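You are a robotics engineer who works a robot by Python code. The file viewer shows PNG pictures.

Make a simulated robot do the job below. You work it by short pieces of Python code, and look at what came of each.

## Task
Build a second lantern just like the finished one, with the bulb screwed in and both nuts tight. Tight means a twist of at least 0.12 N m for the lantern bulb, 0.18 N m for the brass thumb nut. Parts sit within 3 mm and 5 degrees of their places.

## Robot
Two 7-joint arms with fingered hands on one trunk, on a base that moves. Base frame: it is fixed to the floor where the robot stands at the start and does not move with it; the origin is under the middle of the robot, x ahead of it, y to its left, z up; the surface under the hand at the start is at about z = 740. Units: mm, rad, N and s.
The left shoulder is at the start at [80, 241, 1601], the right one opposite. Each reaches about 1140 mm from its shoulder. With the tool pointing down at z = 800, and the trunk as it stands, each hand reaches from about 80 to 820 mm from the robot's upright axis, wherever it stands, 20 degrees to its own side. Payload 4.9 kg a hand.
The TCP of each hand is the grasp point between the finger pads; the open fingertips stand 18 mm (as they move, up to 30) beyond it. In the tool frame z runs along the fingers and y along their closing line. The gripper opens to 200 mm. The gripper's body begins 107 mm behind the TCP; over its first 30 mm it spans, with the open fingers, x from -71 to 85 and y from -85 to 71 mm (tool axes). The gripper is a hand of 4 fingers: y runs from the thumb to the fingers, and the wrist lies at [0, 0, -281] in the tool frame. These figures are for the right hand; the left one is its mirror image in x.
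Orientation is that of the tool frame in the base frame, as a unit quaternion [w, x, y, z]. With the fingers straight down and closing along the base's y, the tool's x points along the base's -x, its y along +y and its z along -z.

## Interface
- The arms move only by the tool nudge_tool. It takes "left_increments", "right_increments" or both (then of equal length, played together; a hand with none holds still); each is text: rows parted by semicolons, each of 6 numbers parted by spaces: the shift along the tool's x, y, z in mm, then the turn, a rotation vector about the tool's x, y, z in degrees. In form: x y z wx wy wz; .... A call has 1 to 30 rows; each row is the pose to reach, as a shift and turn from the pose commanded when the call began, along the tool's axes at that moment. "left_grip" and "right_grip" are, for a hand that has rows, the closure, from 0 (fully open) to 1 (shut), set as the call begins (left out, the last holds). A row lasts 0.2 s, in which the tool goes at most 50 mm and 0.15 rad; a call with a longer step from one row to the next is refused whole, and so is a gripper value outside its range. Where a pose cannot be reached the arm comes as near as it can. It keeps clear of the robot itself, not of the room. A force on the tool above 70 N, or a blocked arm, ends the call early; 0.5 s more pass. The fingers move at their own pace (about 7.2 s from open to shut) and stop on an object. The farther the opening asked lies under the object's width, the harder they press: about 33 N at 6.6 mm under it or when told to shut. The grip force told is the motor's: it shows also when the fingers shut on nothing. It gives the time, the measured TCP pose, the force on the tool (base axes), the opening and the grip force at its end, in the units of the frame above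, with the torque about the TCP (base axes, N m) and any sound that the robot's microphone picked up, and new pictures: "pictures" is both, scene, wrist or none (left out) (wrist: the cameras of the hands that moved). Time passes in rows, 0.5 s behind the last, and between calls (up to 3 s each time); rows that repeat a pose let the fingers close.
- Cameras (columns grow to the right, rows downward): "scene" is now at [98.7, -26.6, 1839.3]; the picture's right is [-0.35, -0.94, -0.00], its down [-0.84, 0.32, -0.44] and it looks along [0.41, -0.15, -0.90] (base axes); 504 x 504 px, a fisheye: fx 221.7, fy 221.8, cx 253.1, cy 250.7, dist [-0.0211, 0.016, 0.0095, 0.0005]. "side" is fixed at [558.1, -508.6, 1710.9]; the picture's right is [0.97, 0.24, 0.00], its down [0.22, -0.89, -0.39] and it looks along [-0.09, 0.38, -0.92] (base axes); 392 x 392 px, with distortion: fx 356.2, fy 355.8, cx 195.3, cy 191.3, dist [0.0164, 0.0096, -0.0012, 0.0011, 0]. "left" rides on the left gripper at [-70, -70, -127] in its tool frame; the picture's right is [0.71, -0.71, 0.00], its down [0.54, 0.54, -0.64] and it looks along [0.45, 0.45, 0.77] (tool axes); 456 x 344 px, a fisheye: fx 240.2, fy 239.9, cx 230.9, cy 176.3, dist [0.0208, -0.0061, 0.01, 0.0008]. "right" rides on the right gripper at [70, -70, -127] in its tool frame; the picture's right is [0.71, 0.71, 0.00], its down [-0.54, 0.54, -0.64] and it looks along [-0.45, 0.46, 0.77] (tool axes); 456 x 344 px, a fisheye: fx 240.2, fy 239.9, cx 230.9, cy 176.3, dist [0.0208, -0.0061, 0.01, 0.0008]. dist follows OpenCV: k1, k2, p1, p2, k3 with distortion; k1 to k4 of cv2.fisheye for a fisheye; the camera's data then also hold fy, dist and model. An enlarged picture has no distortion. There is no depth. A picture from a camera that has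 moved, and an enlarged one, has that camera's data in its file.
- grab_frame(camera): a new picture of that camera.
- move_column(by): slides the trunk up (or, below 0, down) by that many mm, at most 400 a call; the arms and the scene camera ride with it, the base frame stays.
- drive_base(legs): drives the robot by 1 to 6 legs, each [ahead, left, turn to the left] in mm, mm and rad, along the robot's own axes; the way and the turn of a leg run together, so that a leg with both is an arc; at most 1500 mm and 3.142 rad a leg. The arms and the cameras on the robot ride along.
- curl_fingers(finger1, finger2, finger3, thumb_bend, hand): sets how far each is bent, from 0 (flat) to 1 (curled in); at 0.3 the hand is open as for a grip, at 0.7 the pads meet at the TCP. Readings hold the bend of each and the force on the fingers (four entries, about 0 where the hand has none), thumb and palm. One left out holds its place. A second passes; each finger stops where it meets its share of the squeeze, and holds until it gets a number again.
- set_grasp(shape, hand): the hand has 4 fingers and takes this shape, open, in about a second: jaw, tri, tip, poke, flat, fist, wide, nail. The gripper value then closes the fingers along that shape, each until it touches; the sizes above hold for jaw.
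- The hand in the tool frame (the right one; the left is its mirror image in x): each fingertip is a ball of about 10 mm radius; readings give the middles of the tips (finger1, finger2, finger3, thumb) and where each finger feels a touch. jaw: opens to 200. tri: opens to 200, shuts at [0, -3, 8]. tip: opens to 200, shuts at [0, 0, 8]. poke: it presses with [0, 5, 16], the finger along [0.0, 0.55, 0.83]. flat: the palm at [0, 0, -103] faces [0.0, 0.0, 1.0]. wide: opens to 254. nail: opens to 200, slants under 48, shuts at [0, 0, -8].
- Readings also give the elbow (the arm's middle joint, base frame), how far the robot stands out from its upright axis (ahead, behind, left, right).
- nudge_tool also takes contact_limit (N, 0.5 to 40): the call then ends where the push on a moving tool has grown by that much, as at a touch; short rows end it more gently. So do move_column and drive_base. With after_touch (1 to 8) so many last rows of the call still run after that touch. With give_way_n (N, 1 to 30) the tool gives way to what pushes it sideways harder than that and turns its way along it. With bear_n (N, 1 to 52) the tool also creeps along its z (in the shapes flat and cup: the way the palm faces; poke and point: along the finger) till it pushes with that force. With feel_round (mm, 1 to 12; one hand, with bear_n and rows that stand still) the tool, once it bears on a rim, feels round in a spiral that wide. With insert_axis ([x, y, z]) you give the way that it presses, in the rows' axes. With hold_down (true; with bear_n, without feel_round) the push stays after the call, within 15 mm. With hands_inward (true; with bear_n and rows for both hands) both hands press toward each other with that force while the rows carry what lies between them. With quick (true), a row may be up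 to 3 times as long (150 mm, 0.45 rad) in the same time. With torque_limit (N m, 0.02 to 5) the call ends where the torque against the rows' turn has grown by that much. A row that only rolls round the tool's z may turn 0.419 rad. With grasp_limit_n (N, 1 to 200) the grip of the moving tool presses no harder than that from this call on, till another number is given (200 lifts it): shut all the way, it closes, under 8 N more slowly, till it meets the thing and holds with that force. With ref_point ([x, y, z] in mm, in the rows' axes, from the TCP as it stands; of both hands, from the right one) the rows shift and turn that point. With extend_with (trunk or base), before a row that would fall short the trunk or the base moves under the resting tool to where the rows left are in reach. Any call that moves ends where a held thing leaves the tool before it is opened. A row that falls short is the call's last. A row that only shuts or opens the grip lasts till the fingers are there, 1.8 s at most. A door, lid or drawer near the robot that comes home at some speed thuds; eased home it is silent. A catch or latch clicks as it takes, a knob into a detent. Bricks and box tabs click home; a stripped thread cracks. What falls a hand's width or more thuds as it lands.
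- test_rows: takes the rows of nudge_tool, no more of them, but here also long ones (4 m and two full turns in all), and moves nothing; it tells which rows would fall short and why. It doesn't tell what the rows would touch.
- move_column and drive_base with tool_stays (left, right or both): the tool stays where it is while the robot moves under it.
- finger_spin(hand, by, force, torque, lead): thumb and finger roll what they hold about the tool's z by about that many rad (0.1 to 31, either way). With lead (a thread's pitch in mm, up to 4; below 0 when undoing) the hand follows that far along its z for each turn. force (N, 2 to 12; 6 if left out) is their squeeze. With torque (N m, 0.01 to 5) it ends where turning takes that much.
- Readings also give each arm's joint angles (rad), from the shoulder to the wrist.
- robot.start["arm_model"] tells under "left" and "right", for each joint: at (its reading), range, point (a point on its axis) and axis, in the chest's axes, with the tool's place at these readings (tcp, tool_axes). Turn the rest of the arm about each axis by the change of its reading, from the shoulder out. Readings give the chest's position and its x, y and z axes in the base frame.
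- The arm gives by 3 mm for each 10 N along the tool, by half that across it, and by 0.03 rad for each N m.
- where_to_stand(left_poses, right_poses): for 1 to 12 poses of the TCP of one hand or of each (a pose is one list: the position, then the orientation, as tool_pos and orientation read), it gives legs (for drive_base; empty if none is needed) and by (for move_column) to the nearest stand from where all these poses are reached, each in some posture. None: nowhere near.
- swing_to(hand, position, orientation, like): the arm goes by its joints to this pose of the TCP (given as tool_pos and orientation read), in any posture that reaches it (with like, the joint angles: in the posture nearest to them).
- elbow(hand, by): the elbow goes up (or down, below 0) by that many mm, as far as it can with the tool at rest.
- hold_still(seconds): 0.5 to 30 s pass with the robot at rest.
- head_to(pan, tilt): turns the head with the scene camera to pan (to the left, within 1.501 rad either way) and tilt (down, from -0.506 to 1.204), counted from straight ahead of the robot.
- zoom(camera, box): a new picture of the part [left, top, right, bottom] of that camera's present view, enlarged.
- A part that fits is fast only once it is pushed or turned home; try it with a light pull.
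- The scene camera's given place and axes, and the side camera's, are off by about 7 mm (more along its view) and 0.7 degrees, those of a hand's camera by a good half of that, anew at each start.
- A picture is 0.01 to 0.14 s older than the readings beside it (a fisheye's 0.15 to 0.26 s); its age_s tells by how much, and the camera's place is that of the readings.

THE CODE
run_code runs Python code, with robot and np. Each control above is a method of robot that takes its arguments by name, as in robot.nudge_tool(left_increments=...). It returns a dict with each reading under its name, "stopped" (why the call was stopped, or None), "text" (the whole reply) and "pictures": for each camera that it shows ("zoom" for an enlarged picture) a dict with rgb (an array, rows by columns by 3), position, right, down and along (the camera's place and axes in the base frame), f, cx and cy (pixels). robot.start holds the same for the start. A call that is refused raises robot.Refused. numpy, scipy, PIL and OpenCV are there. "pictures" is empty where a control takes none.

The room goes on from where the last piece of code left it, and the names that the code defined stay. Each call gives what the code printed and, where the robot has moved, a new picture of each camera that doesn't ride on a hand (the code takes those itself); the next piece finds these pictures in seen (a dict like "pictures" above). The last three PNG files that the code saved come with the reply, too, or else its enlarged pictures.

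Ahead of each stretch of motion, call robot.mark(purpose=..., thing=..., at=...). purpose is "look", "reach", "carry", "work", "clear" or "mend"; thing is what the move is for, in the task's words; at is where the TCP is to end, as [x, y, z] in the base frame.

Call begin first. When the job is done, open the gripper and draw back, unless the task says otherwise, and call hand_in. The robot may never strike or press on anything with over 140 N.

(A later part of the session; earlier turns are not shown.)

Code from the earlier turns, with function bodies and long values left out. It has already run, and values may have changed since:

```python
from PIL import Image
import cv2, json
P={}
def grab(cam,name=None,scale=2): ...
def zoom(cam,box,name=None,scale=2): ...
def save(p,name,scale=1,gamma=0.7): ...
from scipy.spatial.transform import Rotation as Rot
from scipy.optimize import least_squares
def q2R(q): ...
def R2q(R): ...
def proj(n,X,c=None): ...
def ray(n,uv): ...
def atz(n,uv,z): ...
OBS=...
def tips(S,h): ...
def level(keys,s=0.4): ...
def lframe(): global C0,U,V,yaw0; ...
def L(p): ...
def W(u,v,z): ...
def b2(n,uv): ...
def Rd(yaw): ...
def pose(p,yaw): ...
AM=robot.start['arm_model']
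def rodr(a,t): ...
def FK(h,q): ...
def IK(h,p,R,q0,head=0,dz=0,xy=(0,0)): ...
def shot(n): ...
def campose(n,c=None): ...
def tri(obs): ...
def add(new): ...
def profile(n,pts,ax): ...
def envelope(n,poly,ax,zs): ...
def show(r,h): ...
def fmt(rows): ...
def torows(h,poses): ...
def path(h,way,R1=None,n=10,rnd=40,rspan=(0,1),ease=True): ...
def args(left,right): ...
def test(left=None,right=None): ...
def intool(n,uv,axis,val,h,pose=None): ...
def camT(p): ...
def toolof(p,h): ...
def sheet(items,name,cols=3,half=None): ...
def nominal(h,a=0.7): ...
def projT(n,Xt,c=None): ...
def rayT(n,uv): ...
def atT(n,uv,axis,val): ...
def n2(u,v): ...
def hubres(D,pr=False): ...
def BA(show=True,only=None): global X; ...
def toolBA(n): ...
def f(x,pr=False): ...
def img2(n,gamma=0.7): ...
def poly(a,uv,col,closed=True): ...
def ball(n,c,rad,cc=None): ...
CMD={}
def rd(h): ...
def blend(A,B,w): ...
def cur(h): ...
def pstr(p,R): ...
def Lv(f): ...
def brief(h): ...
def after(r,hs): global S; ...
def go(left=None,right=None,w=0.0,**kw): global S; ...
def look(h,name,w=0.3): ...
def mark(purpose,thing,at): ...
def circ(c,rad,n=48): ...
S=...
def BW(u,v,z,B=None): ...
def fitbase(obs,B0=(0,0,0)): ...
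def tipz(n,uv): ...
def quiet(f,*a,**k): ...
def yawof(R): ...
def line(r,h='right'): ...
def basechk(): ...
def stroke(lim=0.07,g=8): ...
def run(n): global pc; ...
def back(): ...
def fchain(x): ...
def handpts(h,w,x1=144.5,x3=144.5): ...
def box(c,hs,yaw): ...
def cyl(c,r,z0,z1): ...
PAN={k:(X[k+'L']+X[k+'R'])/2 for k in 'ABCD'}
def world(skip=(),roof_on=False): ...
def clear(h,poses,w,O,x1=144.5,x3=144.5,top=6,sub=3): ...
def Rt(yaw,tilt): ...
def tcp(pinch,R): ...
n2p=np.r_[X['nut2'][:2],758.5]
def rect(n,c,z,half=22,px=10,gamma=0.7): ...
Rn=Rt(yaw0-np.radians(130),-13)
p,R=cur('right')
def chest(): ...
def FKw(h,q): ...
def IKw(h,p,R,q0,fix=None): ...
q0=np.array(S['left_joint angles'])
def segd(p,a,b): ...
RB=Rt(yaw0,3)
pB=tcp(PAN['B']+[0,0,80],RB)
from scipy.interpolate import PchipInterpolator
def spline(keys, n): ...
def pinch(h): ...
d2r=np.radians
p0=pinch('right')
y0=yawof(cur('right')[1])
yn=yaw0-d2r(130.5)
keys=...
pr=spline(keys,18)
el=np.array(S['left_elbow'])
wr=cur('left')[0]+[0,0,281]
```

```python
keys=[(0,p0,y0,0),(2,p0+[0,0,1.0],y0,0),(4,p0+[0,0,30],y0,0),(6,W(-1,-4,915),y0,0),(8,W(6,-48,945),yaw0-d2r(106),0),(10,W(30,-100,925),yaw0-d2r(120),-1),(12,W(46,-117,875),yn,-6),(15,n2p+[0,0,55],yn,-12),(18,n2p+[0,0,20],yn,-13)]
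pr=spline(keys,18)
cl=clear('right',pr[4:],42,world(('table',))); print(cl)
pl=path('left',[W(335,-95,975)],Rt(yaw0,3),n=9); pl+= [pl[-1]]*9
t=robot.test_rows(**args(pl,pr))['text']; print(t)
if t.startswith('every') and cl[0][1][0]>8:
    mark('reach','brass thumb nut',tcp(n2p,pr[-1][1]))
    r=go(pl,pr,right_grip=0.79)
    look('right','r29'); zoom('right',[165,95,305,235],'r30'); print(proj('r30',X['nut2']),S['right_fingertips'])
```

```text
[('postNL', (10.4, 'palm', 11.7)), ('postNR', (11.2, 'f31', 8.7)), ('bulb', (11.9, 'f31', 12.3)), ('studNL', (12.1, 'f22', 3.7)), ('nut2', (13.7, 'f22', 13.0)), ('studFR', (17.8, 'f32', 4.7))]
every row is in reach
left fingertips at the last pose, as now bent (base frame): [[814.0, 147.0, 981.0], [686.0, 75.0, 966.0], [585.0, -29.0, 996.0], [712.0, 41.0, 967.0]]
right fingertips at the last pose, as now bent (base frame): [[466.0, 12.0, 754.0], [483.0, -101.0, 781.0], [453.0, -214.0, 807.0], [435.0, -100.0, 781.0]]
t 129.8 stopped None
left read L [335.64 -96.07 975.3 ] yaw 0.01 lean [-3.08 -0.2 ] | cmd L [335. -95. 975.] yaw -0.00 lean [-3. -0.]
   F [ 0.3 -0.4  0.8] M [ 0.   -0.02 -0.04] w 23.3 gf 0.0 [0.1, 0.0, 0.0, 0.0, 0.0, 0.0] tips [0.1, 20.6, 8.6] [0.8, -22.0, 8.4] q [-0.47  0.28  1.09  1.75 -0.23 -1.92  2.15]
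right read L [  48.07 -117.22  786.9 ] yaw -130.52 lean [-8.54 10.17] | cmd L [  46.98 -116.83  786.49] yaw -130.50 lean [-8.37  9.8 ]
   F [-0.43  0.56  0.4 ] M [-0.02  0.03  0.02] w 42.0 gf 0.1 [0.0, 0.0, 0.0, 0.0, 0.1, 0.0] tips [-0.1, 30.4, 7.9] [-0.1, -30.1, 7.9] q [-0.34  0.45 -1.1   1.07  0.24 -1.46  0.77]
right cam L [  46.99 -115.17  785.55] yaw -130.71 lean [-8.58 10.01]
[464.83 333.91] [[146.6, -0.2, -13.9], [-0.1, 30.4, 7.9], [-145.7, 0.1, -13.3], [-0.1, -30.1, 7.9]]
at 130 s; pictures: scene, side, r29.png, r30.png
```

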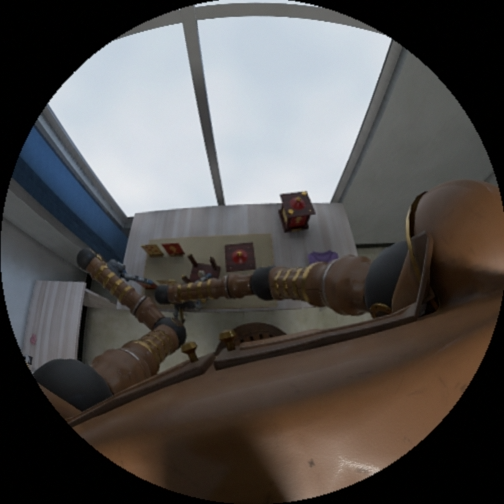

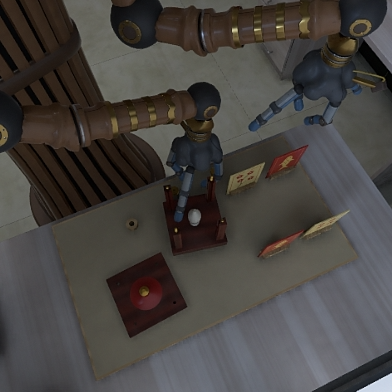

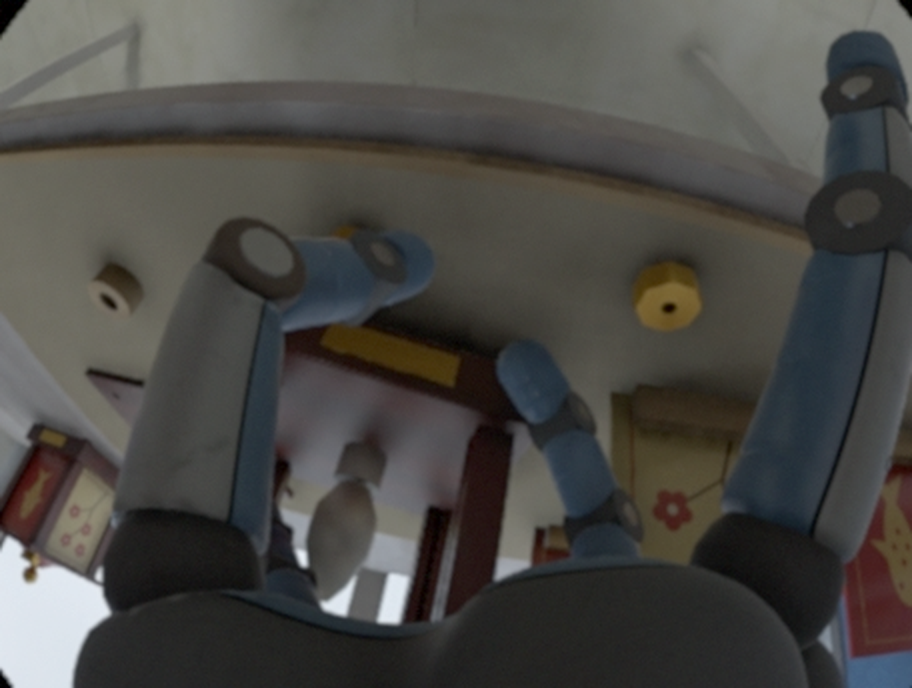

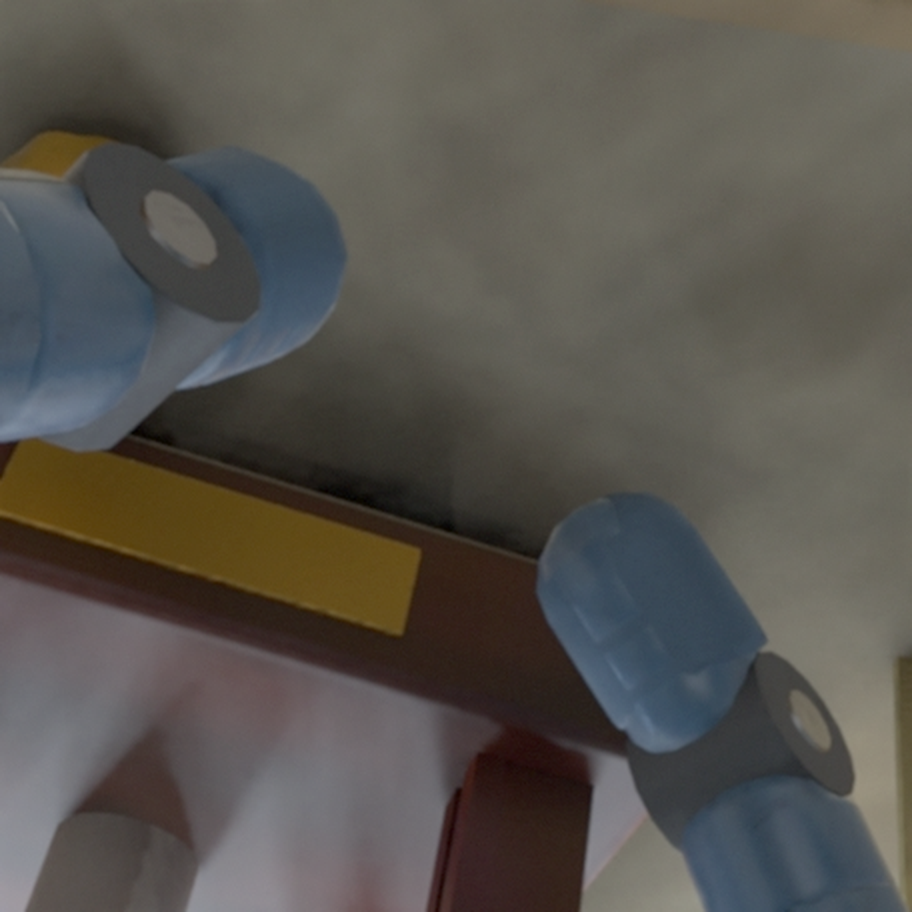

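```python
print('r21',L(atz('r21',(629,13),762.4)),L(atz('r21',(781,50),762.4)))
print('r29',L(atz('r29',(669,307),762.4)),L(atz('r30',(60,132),749)))
zoom('side',[150,140,250,240],'d14'); grab('left','l16'); zoom('scene',[165,260,235,330],'s13')
print(proj('l16',X['nut2']),proj('d14',X['nut2']),proj('s13',X['nut2']))
import os; print(sorted(os.listdir('.'))[-60:])
```

```text
r21 [  44.41 -114.69  762.4 ] [ 118.72 -124.79  762.4 ]
r29 [ 118.51 -123.8   762.4 ] [  -8.31 -125.2   749.  ]
[644.45 356.37] [340.15 336.93] [474.87 535.4 ]
['l12.png', 'l13.png', 'l14.png', 'l15.png', 'l16.png', 'l2.png', 'l3.png', 'l4.png', 'l5.png', 'l6.png', 'l7.png', 'l8.png', 'l9.png', 'now.json', 'pics', 'printed.txt', 'r0.png', 'r1.png', 'r10.png', 'r11.png', 'r12.png', 'r13.png', 'r14.png', 'r15.png', 'r16.png', 'r17.png', 'r18.png', 'r19.png', 'r2.png', 'r20.png', 'r21.png', 'r22.png', 'r23.png', 'r24.png', 'r25.png', 'r26.png', 'r27.png', 'r28.png', 'r29.png', 'r3.png', 'r30.png', 'r4.png', 'r5.png', 'r6.png', 'r8.png', 'r9.png', 's0.png', 's1.png', 's10.png', 's11.png', 's12.png', 's13.png', 's2.png', 's3.png', 's4.png', 's5.png', 's6.png', 's7.png', 's8.png', 's9.png']
at 130 s; pictures: d14.png, l16.png, s13.png
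```

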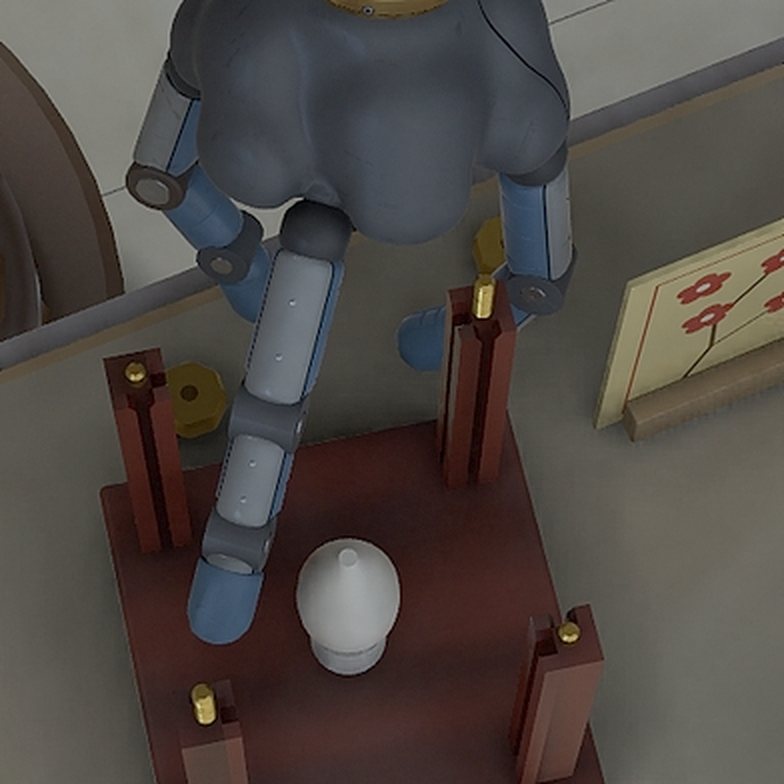

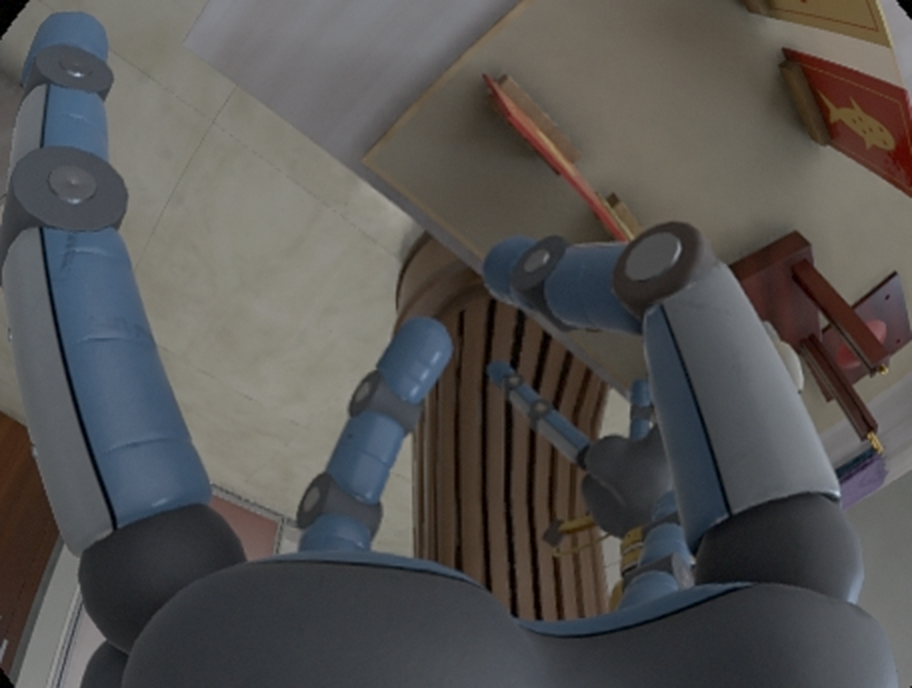

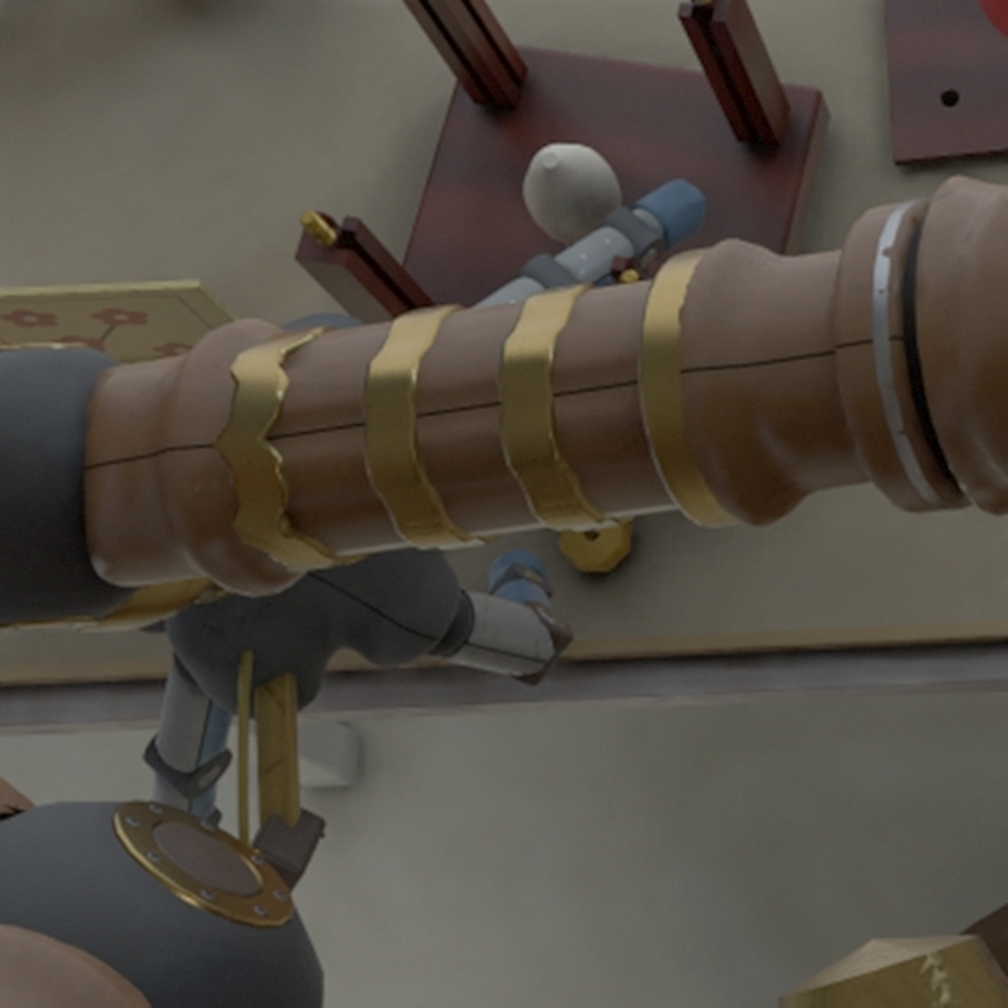

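```python
n2new=atz('d14',(189,393),762.4); print(L(n2new),L(atz('s13',(591,532),762.4)))
X['nut2']=n2new.copy(); OBS_old2=OBS['nut2']
zoom('side',[220,130,360,270],'d15'); zoom('side',[90,200,220,330],'d16')
d=lambda a,b:cv2.absdiff(np.asarray(P[a]['rgb']).astype(np.uint8),np.asarray(P[b]['rgb']).astype(np.uint8))
P['d17']=robot.zoom(camera='side',box=[150,165,200,215])['pictures']['zoom']
Image.fromarray(np.hstack([np.clip(d('d15','d1')*3.,0,255).astype(np.uint8),np.clip(d('d16','d2')*3.,0,255).astype(np.uint8),cv2.resize(rect('d17',n2new,762.4),(392,392))])).save('a.png')
fitbase([('d14','FL',(569,632)),('d14','FR',(202,689)),('d14','NR',(135,371)),('d14','NL',(485,282))])
n2p=np.r_[n2new[:2],758.5]; O=world(('nut2',))
def clr(al,th,w=35):
    R=Rt(yaw0-d2r(90+al),-th); nm,Pt,rad=handpts('right',w); Q=tcp(n2p,R)+Pt@R.T; best=(99,)
    for k,f in O.items():
        dd=f(Q)-rad
        if k=='table': dd=np.where([n in('f22','th2') for n in nm],99,dd)
        j=dd.argmin(); best=min(best,(round(float(dd[j]),1),k,nm[j]))
    return best
for th in(20,25,30,35,40,45,50):
    print(th,sorted([(clr(al,th),al) for al in range(-40,30,2)],reverse=True)[:3])
```

```text
[ -14.19 -117.05  762.4 ] [   0.83 -116.07  762.4 ]
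base [-0.9  -1.23] -11.459887100395246 res [ 0.28 -0.1  -0.02  0.81 -0.17 -0.3  -0.09 -0.4 ]
20 [((5.9, 'base', 'th1'), -24), ((4.5, 'base', 'th1'), -26), ((3.1, 'bulb', 'f32'), -22)]
25 [((7.3, 'bulb', 'f32'), -24), ((6.0, 'base', 'th1'), -26), ((4.7, 'base', 'th1'), -28)]
30 [((7.6, 'bulb', 'f32'), -24), ((7.5, 'base', 'th1'), -26), ((6.0, 'base', 'th1'), -28)]
35 [((9.3, 'base', 'th2'), -24), ((8.5, 'base', 'th2'), -26), ((7.2, 'base', 'th2'), -28)]
40 [((10.9, 'base', 'th2'), -20), ((10.4, 'bulbtip', 'f32'), -18), ((10.1, 'base', 'th2'), -22)]
45 [((14.3, 'base', 'th2'), -12), ((13.4, 'postNR', 'f31'), -10), ((13.4, 'base', 'th2'), -14)]
50 [((14.0, 'table', 'f21'), -12), ((13.5, 'postNR', 'f31'), -10), ((13.4, 'base', 'th2'), -14)]
at 130 s; pictures: d15.png, d16.png, a.png
```

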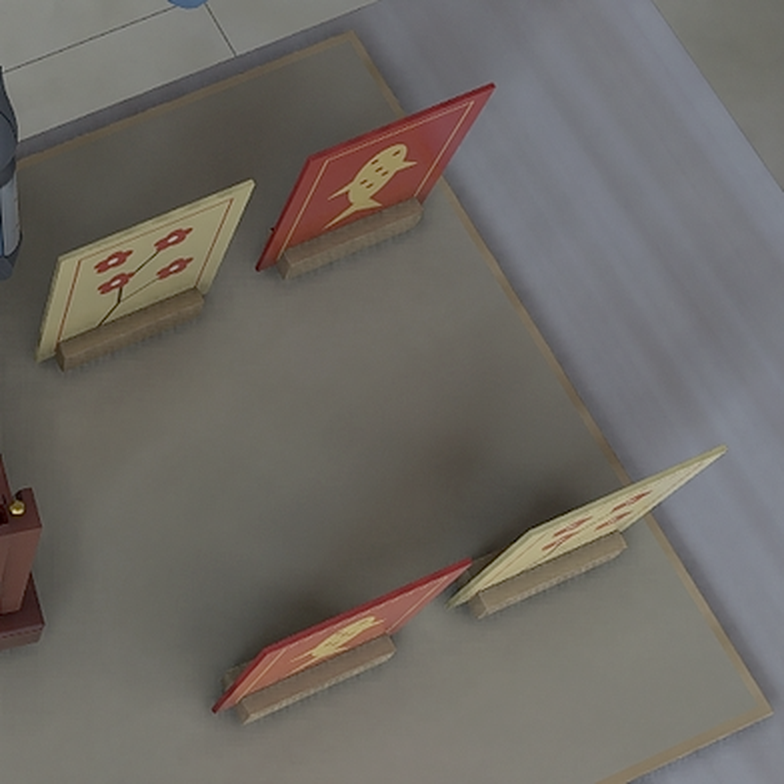

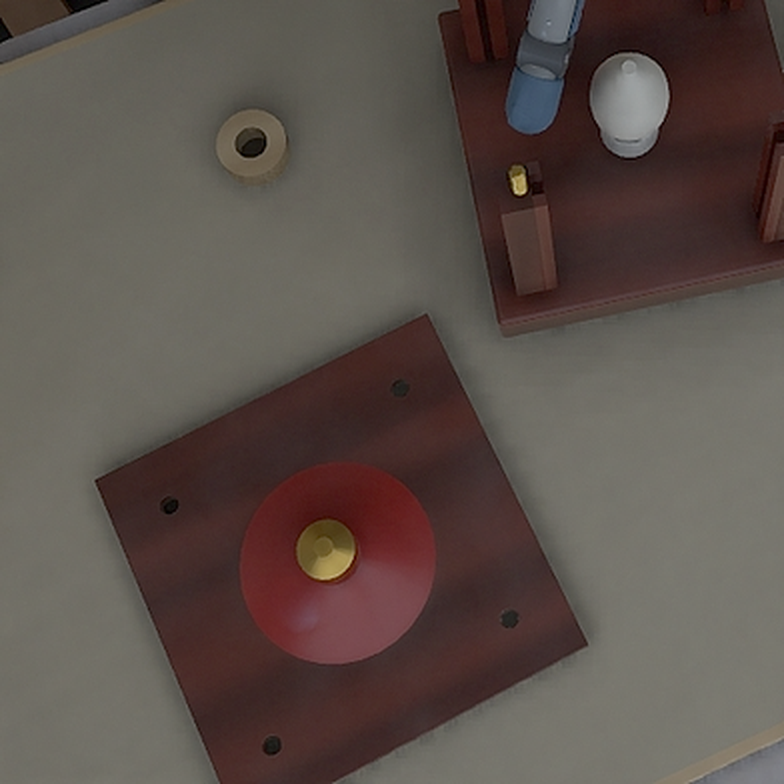

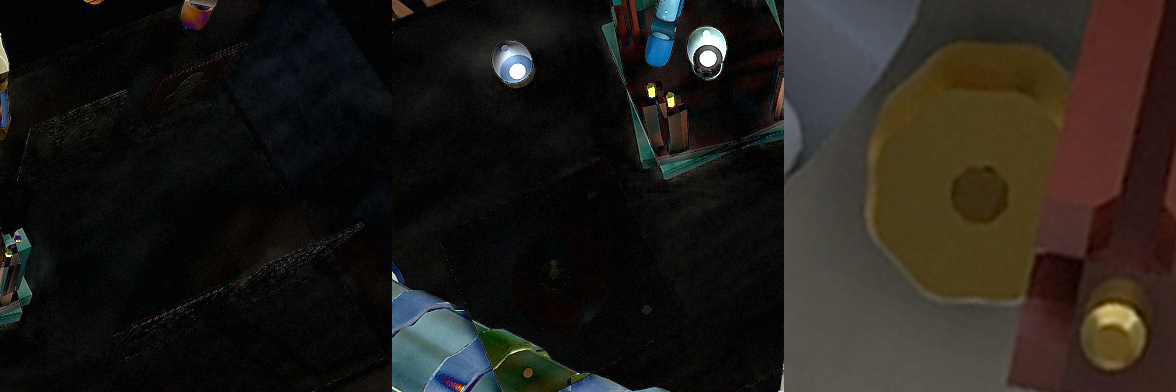

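```python
BASE=fitbase([('d14','FL',(569,632)),('d14','FR',(202,689)),('d14','NR',(135,371)),('d14','NL',(485,282))])
print(proj('s13',X['hNL']),(950,97),proj('s13',BW(55,-55,934.6)),(310,218),proj('s13',BW(-55,-55,919.2)),(629,276))
print({k:v for k,v in P['s13'].items() if k not in('rgb','_R')}); print({k:v for k,v in P['s12'].items() if k not in('rgb','_R')})
print('bulb tip',L(tri({'d14':(347,557),'r29':(322,597)})))
print(proj('r29',X['nut1']),proj('r29',X['cNL']),proj('r30',circ(np.r_[n2new[:2],748.5],13,8)))
print(proj('l16',BW(55,55,919.2)),proj('l16',X['hFL']),proj('l16',X['mNL']))
zoom('scene',[190,285,225,320],'s14'); zoom('right',[150,95,210,155],'r31')
```

```text
base [-0.9  -1.23] -11.459887100395246 res [ 0.28 -0.1  -0.02  0.81 -0.17 -0.3  -0.09 -0.4 ]
[952.76  98.06] (950, 97) [311.1  218.06] (310, 218) [631.62 279.46] (629, 276)
{'position': array([  69.1,  -72.2, 1838.4]), 'right': array([-0.82, -0.57,  0.  ]), 'down': array([-0.52,  0.74, -0.44]), 'along': array([ 0.25, -0.36, -0.9 ]), 'f': 1396.6, 'cx': 618.2, 'cy': -55.7, 'age_s': 0.211}
{'position': array([  69. ,  -73.6, 1839. ]), 'right': array([-0.82, -0.57,  0.  ]), 'down': array([-0.52,  0.74, -0.44]), 'along': array([ 0.25, -0.36, -0.9 ]), 'f': 1880.2, 'cx': 676.2, 'cy': -7.7, 'age_s': 0.198}
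bulb tip [ -1.17  -2.19 863.91]
[672.82 305.02] [227.53 408.16] [[109.21 237.47]
 [117.75 171.43]
 [ 53.78 103.71]
 [-34.5   91.15]
 [-73.57 143.61]
 [-37.7  215.58]
 [ 41.26 255.32]
 [109.21 237.47]]
[885.72 371.49] [887.76 297.06] [362.84 160.27]
at 130 s; pictures: s14.png, r31.png
```

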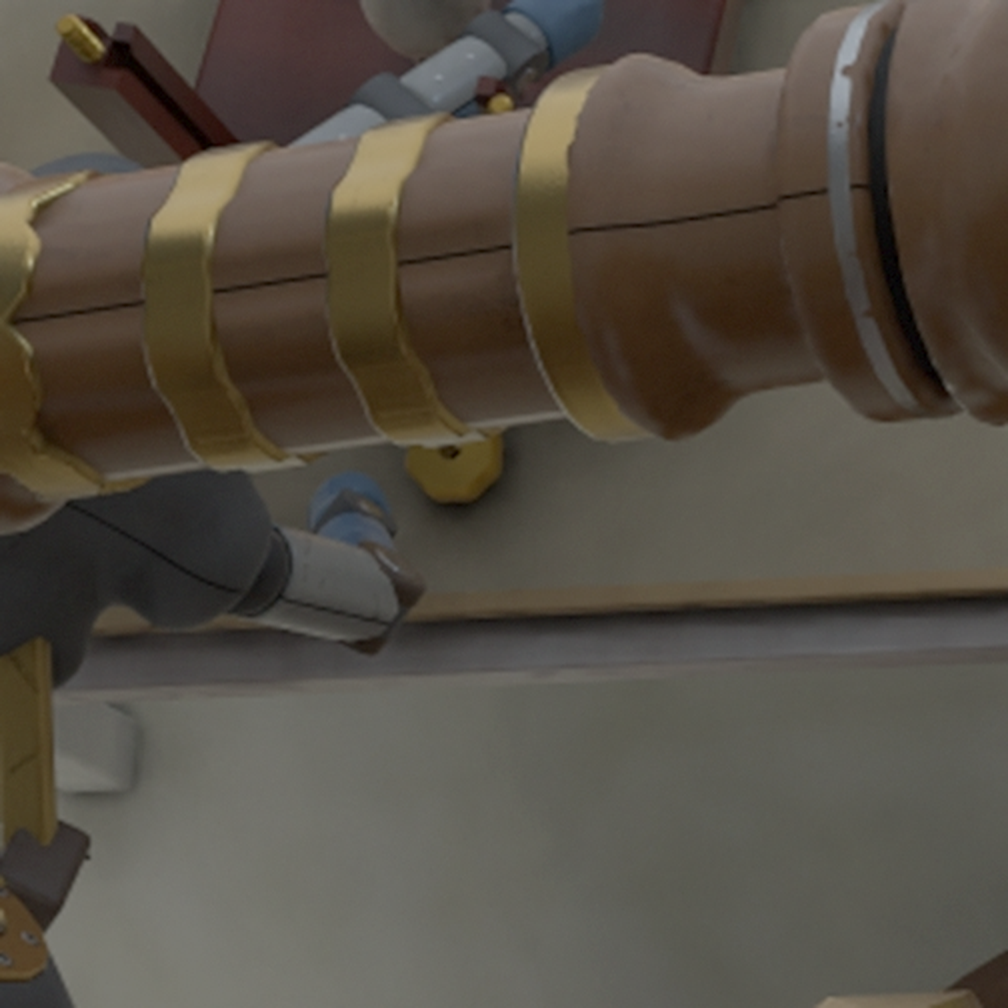

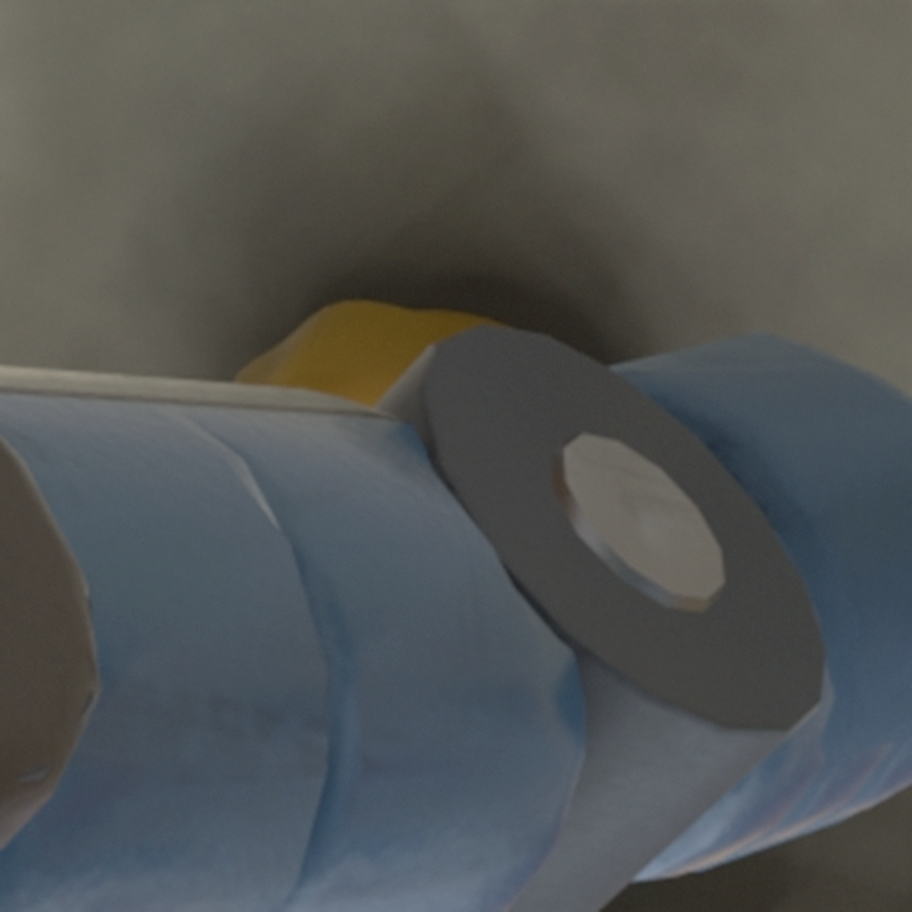

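```python
r=robot.hold_still(seconds=0.5); after(r,['right'])
zoom('side',[150,140,250,240],'d18'); zoom('scene',[165,260,235,330],'s15'); look('right','r32')
```

```text
t 130.3 stopped None
right read L [  48.14 -117.29  786.9 ] yaw -130.52 lean [-8.54 10.17] | cmd L [  46.99 -116.33  786.21] yaw -130.56 lean [-8.43  9.86]
   F [ 0.58  0.07 -0.2 ] M [ 0.02 -0.02  0.01] w 42.0 gf 0.0 [0.0, 0.1, 0.1, 0.0, 0.0, 0.1] tips [-0.1, 30.4, 7.9] [-0.1, -30.1, 7.9] q [-0.34  0.45 -1.1   1.07  0.24 -1.46  0.77]
  * left_mean force [-0.34, 0.26, -0.01]
  * right_mean force [-0.21, 0.13, -0.03]
right cam L [  47.06 -115.3   785.65] yaw -130.68 lean [-8.55 10.02]
at 130 s; pictures: scene, side, d18.png, s15.png, r32.png
```

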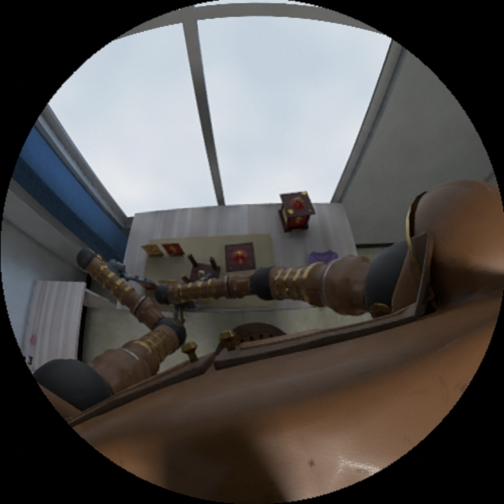

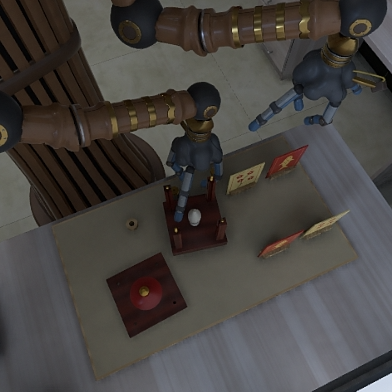

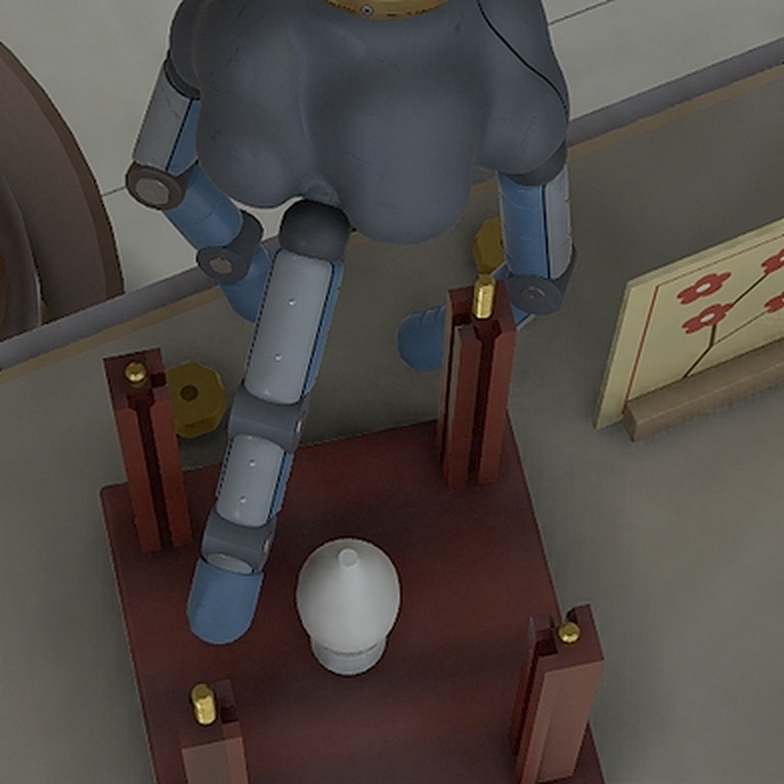

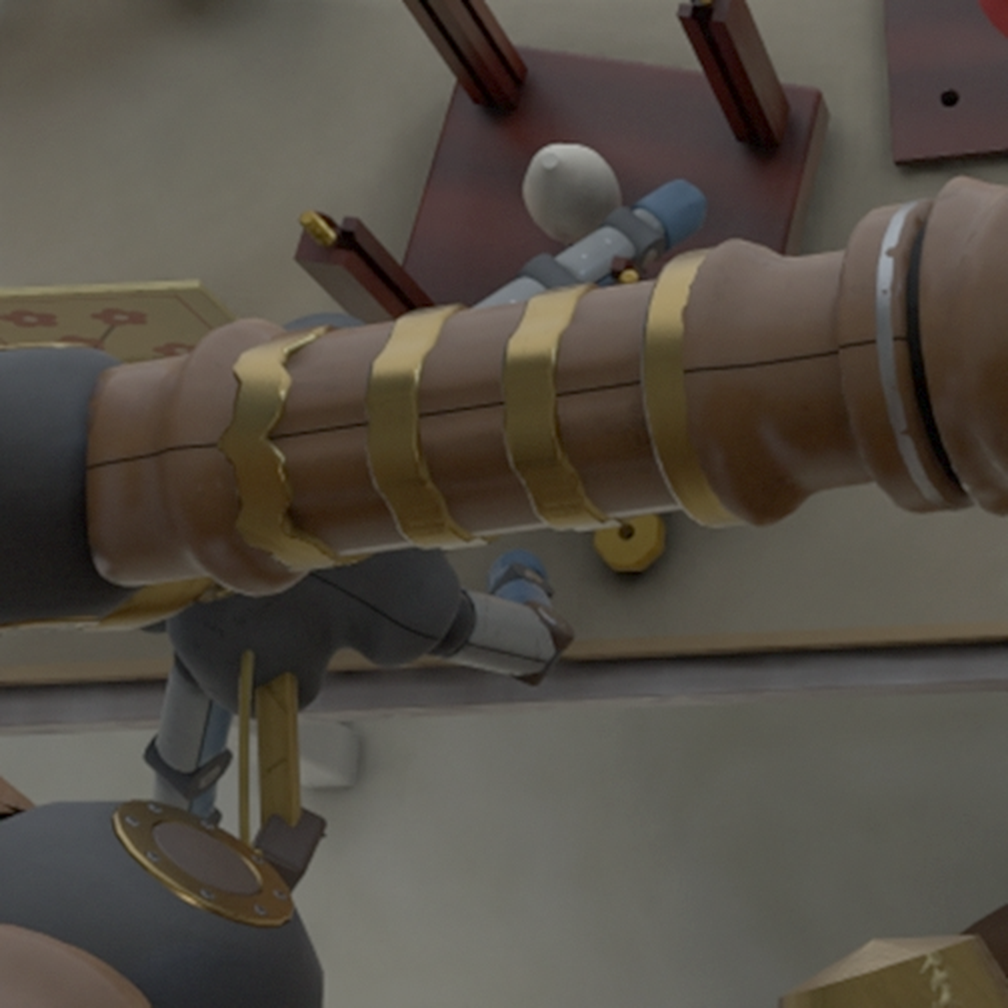

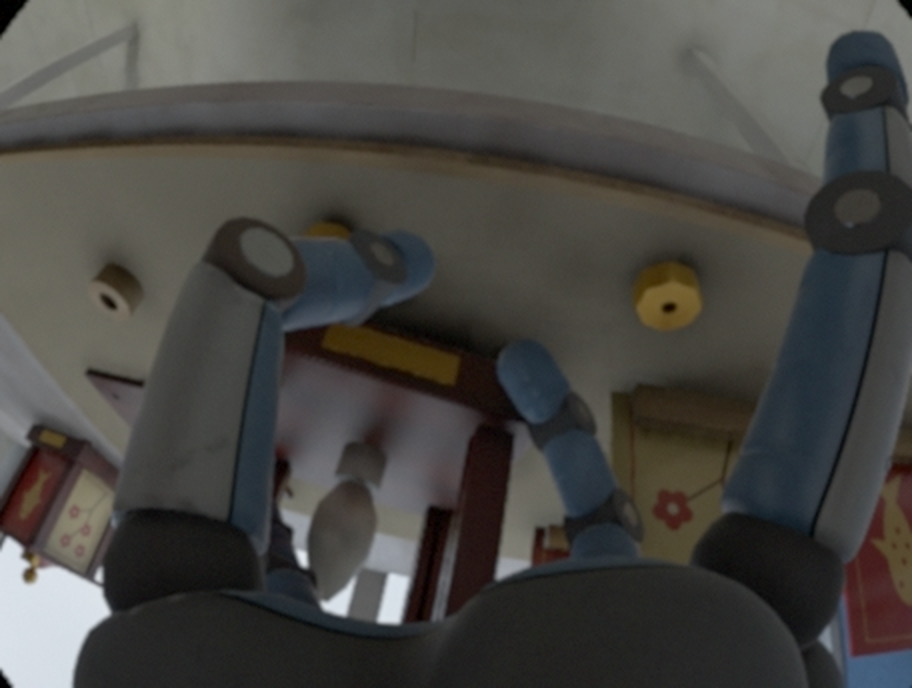

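```python
n2new=(atz('d18',(189,393),762.4)+atz('s15',(627+2,532+1),762.4))/2; print(L(n2new)); X['nut2']=n2new; n2p=np.r_[n2new[:2],758.5]
ya=lambda al:yaw0-d2r(90+al)
p0=pinch('right')
keys=[(0,p0,ya(40.5),-13),(4,W(40,-119,792),ya(33),-30),(8,W(12,-120,792),ya(12),-42),(12,n2p+[0,0,21],ya(-8),-44)]
pr=spline(keys,12)
print(clear('right',[cur('right')]+pr,40,world()))
print(clear('right',[pr[-1],(pr[-1][0]-[0,0,21],pr[-1][1])],38,world()))
test(right=pr)
```

```text
[ -14.04 -117.15  762.4 ]
[('postNL', (9.6, 'palm', 0.0)), ('bulb', (10.2, 'f32', 0.7)), ('postNR', (12.8, 'f31', 0.0)), ('nut2', (13.4, 'th2', 11.7)), ('base', (16.0, 'th2', 12.0)), ('bulbtip', (16.1, 'f32', 2.7))]
[('table', (1.0, 'f22', 1.0)), ('nut2', (5.5, 'f22', 1.0)), ('bulbtip', (11.0, 'f32', 1.0)), ('postNR', (13.7, 'f31', 0.0)), ('bulb', (15.9, 'f32', 1.0)), ('base', (16.3, 'th2', 0.0))]
every row is in reach
right fingertips at the last pose, as now bent (base frame): [[325.0, -51.0, 695.0], [431.0, -114.0, 781.0], [474.0, -199.0, 898.0], [389.0, -157.0, 781.0]]
at 130 s; pictures: scene, side
```

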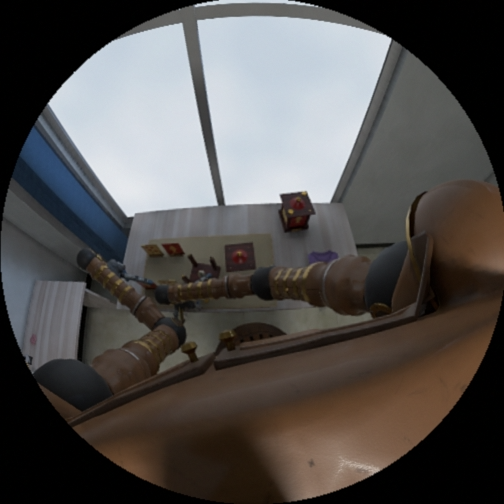

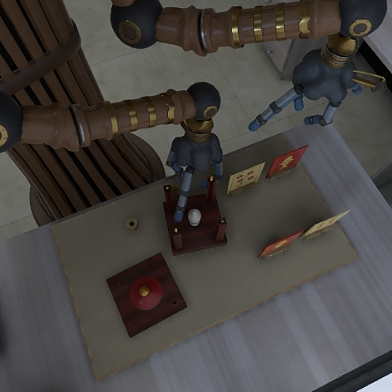

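```python
def maxstep(h,ps):
    ps=[cur(h)]+ps; return max(np.linalg.norm(b[0]-a[0]) for a,b in zip(ps,ps[1:])),max(np.linalg.norm(Rot.from_matrix(a[1].T@b[1]).as_rotvec()) for a,b in zip(ps,ps[1:]))
print(maxstep('right',pr))
mark('reach','brass thumb nut',pr[-1][0]-[0,0,21])
r=go(right=pr,right_grip=0.805)
look('right','r33'); zoom('right',[165,95,305,235],'r34'); print(proj('r34',X['nut2']))
```

```text
(np.float64(8.917794316409106), np.float64(0.11740407207819345))
t 133.1 stopped None
right read L [ -13.37 -123.32  785.6 ] yaw -82.04 lean [ 5.63 39.59] | cmd L [ -14.84 -122.79  785.4 ] yaw -82.00 lean [ 5.54 39.41]
   F [ 0.48  0.36 -0.3 ] M [-0.04 -0.01 -0.02] w 39.5 gf 0.0 [0.1, 0.0, 0.1, 0.0, 0.1, 0.0] tips [0.2, 28.5, 8.3] [-0.1, -29.2, 7.7] q [ 0.01  0.43 -1.91  1.27 -0.28 -1.5   0.53]
right cam L [ -12.92 -123.14  784.65] yaw -82.13 lean [ 5.51 39.54]
[500.71 307.56]
at 133 s; pictures: scene, side, r33.png, r34.png
```

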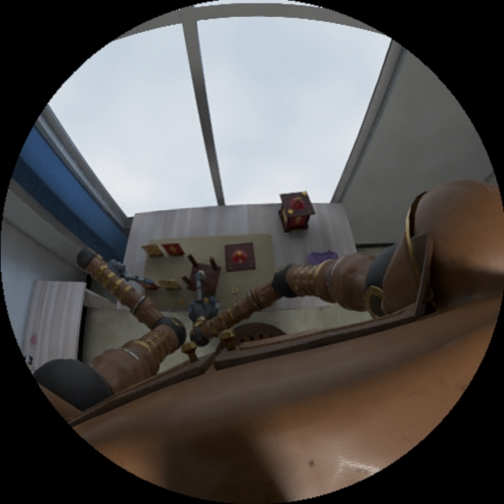

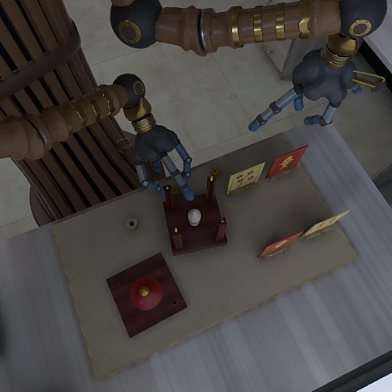

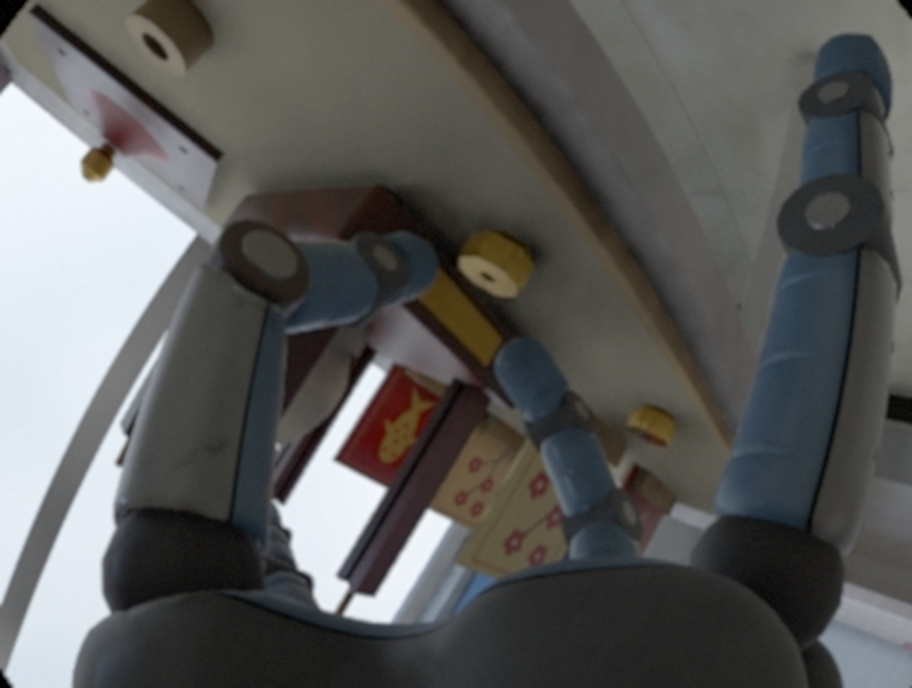

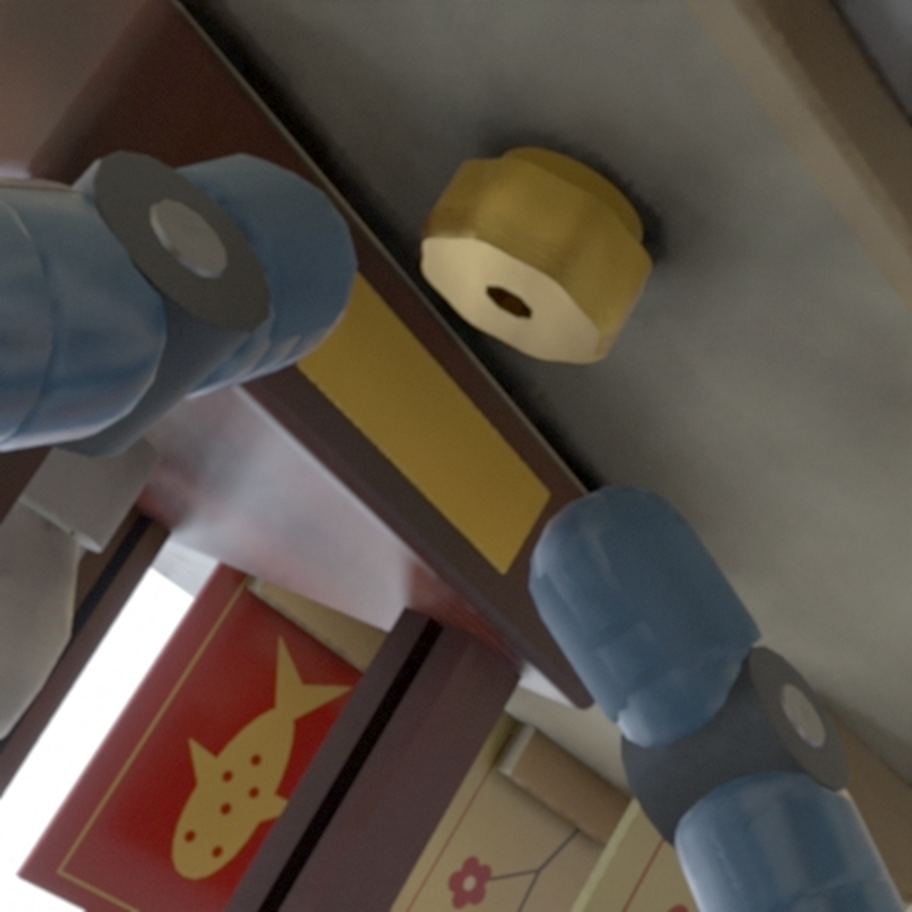

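```python
CMD['right']=blend(CMD['right'],rd('right'),0.6)
R=pr[-1][1]; tg=tcp(n2p+[0,0,-0.3],R)
r=go(right=path('right',[tg],R,n=5),contact_limit=3)
zoom('right',[165,95,305,235],'r35'); print(proj('r35',X['nut2']))
def curl(h,f2,th=None,**k):
    global S
    r=robot.curl_fingers(hand=h,finger2=f2,thumb_bend=f2 if th is None else th,**k); S=r; after(r,[h]); print('   bend',r[h+'_bend'],r[h+'_fingertips']); return r
r=curl('right',0.72,finger1=0,finger3=0)
zoom('right',[165,95,305,235],'r36')
```

```text
t 134.4 stopped None
right read L [ -15.24 -122.36  767.4 ] yaw -82.28 lean [ 5.4  39.38] | cmd L [ -14.84 -122.79  764.1 ] yaw -82.00 lean [ 5.54 39.41]
   F [0.5 0.  0.7] M [-0.   -0.06 -0.01] w 39.9 gf 0.0 [0.0, 0.1, 0.1, 0.0, 1.8, 0.0] tips [0.2, 28.5, 8.3] [-0.1, -29.2, 7.7] q [-0.03  0.42 -1.87  1.2  -0.28 -1.45  0.55]
  * right_touch [None, None, None, [6.5, -31.4, 19.5]]
[435.92 449.69]
t 135.7 stopped None
right read L [ -15.25 -123.    767.7 ] yaw -82.14 lean [ 5.45 39.19] | cmd L [ -14.84 -122.79  764.1 ] yaw -82.00 lean [ 5.54 39.41]
   F [ 1.86 -0.46  3.7 ] M [-0.02 -0.04  0.04] w 132.1 gf 2.5 [0.1, 2.6, 0.1, 0.0, 2.2, 0.1] tips [-1.3, 18.6, 8.6] [0.3, -24.0, 8.3] q [-0.03  0.42 -1.87  1.2  -0.28 -1.45  0.55]
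  * left_mean force [0.25, -0.05, -0.08]
  * right_mean force [-0.69, -0.61, 3.36]
  * right_touch [None, [3.0, 15.1, 17.1], None, [5.2, -22.0, 17.0]]
   bend [0.0, 0.66, 0.0, 0.64] [[144.4, -0.2, -10.4], [-1.3, 18.6, 8.6], [-150.2, 0.5, -16.3], [0.3, -24.0, 8.3]]
at 136 s; pictures: scene, side, r35.png, r36.png
```

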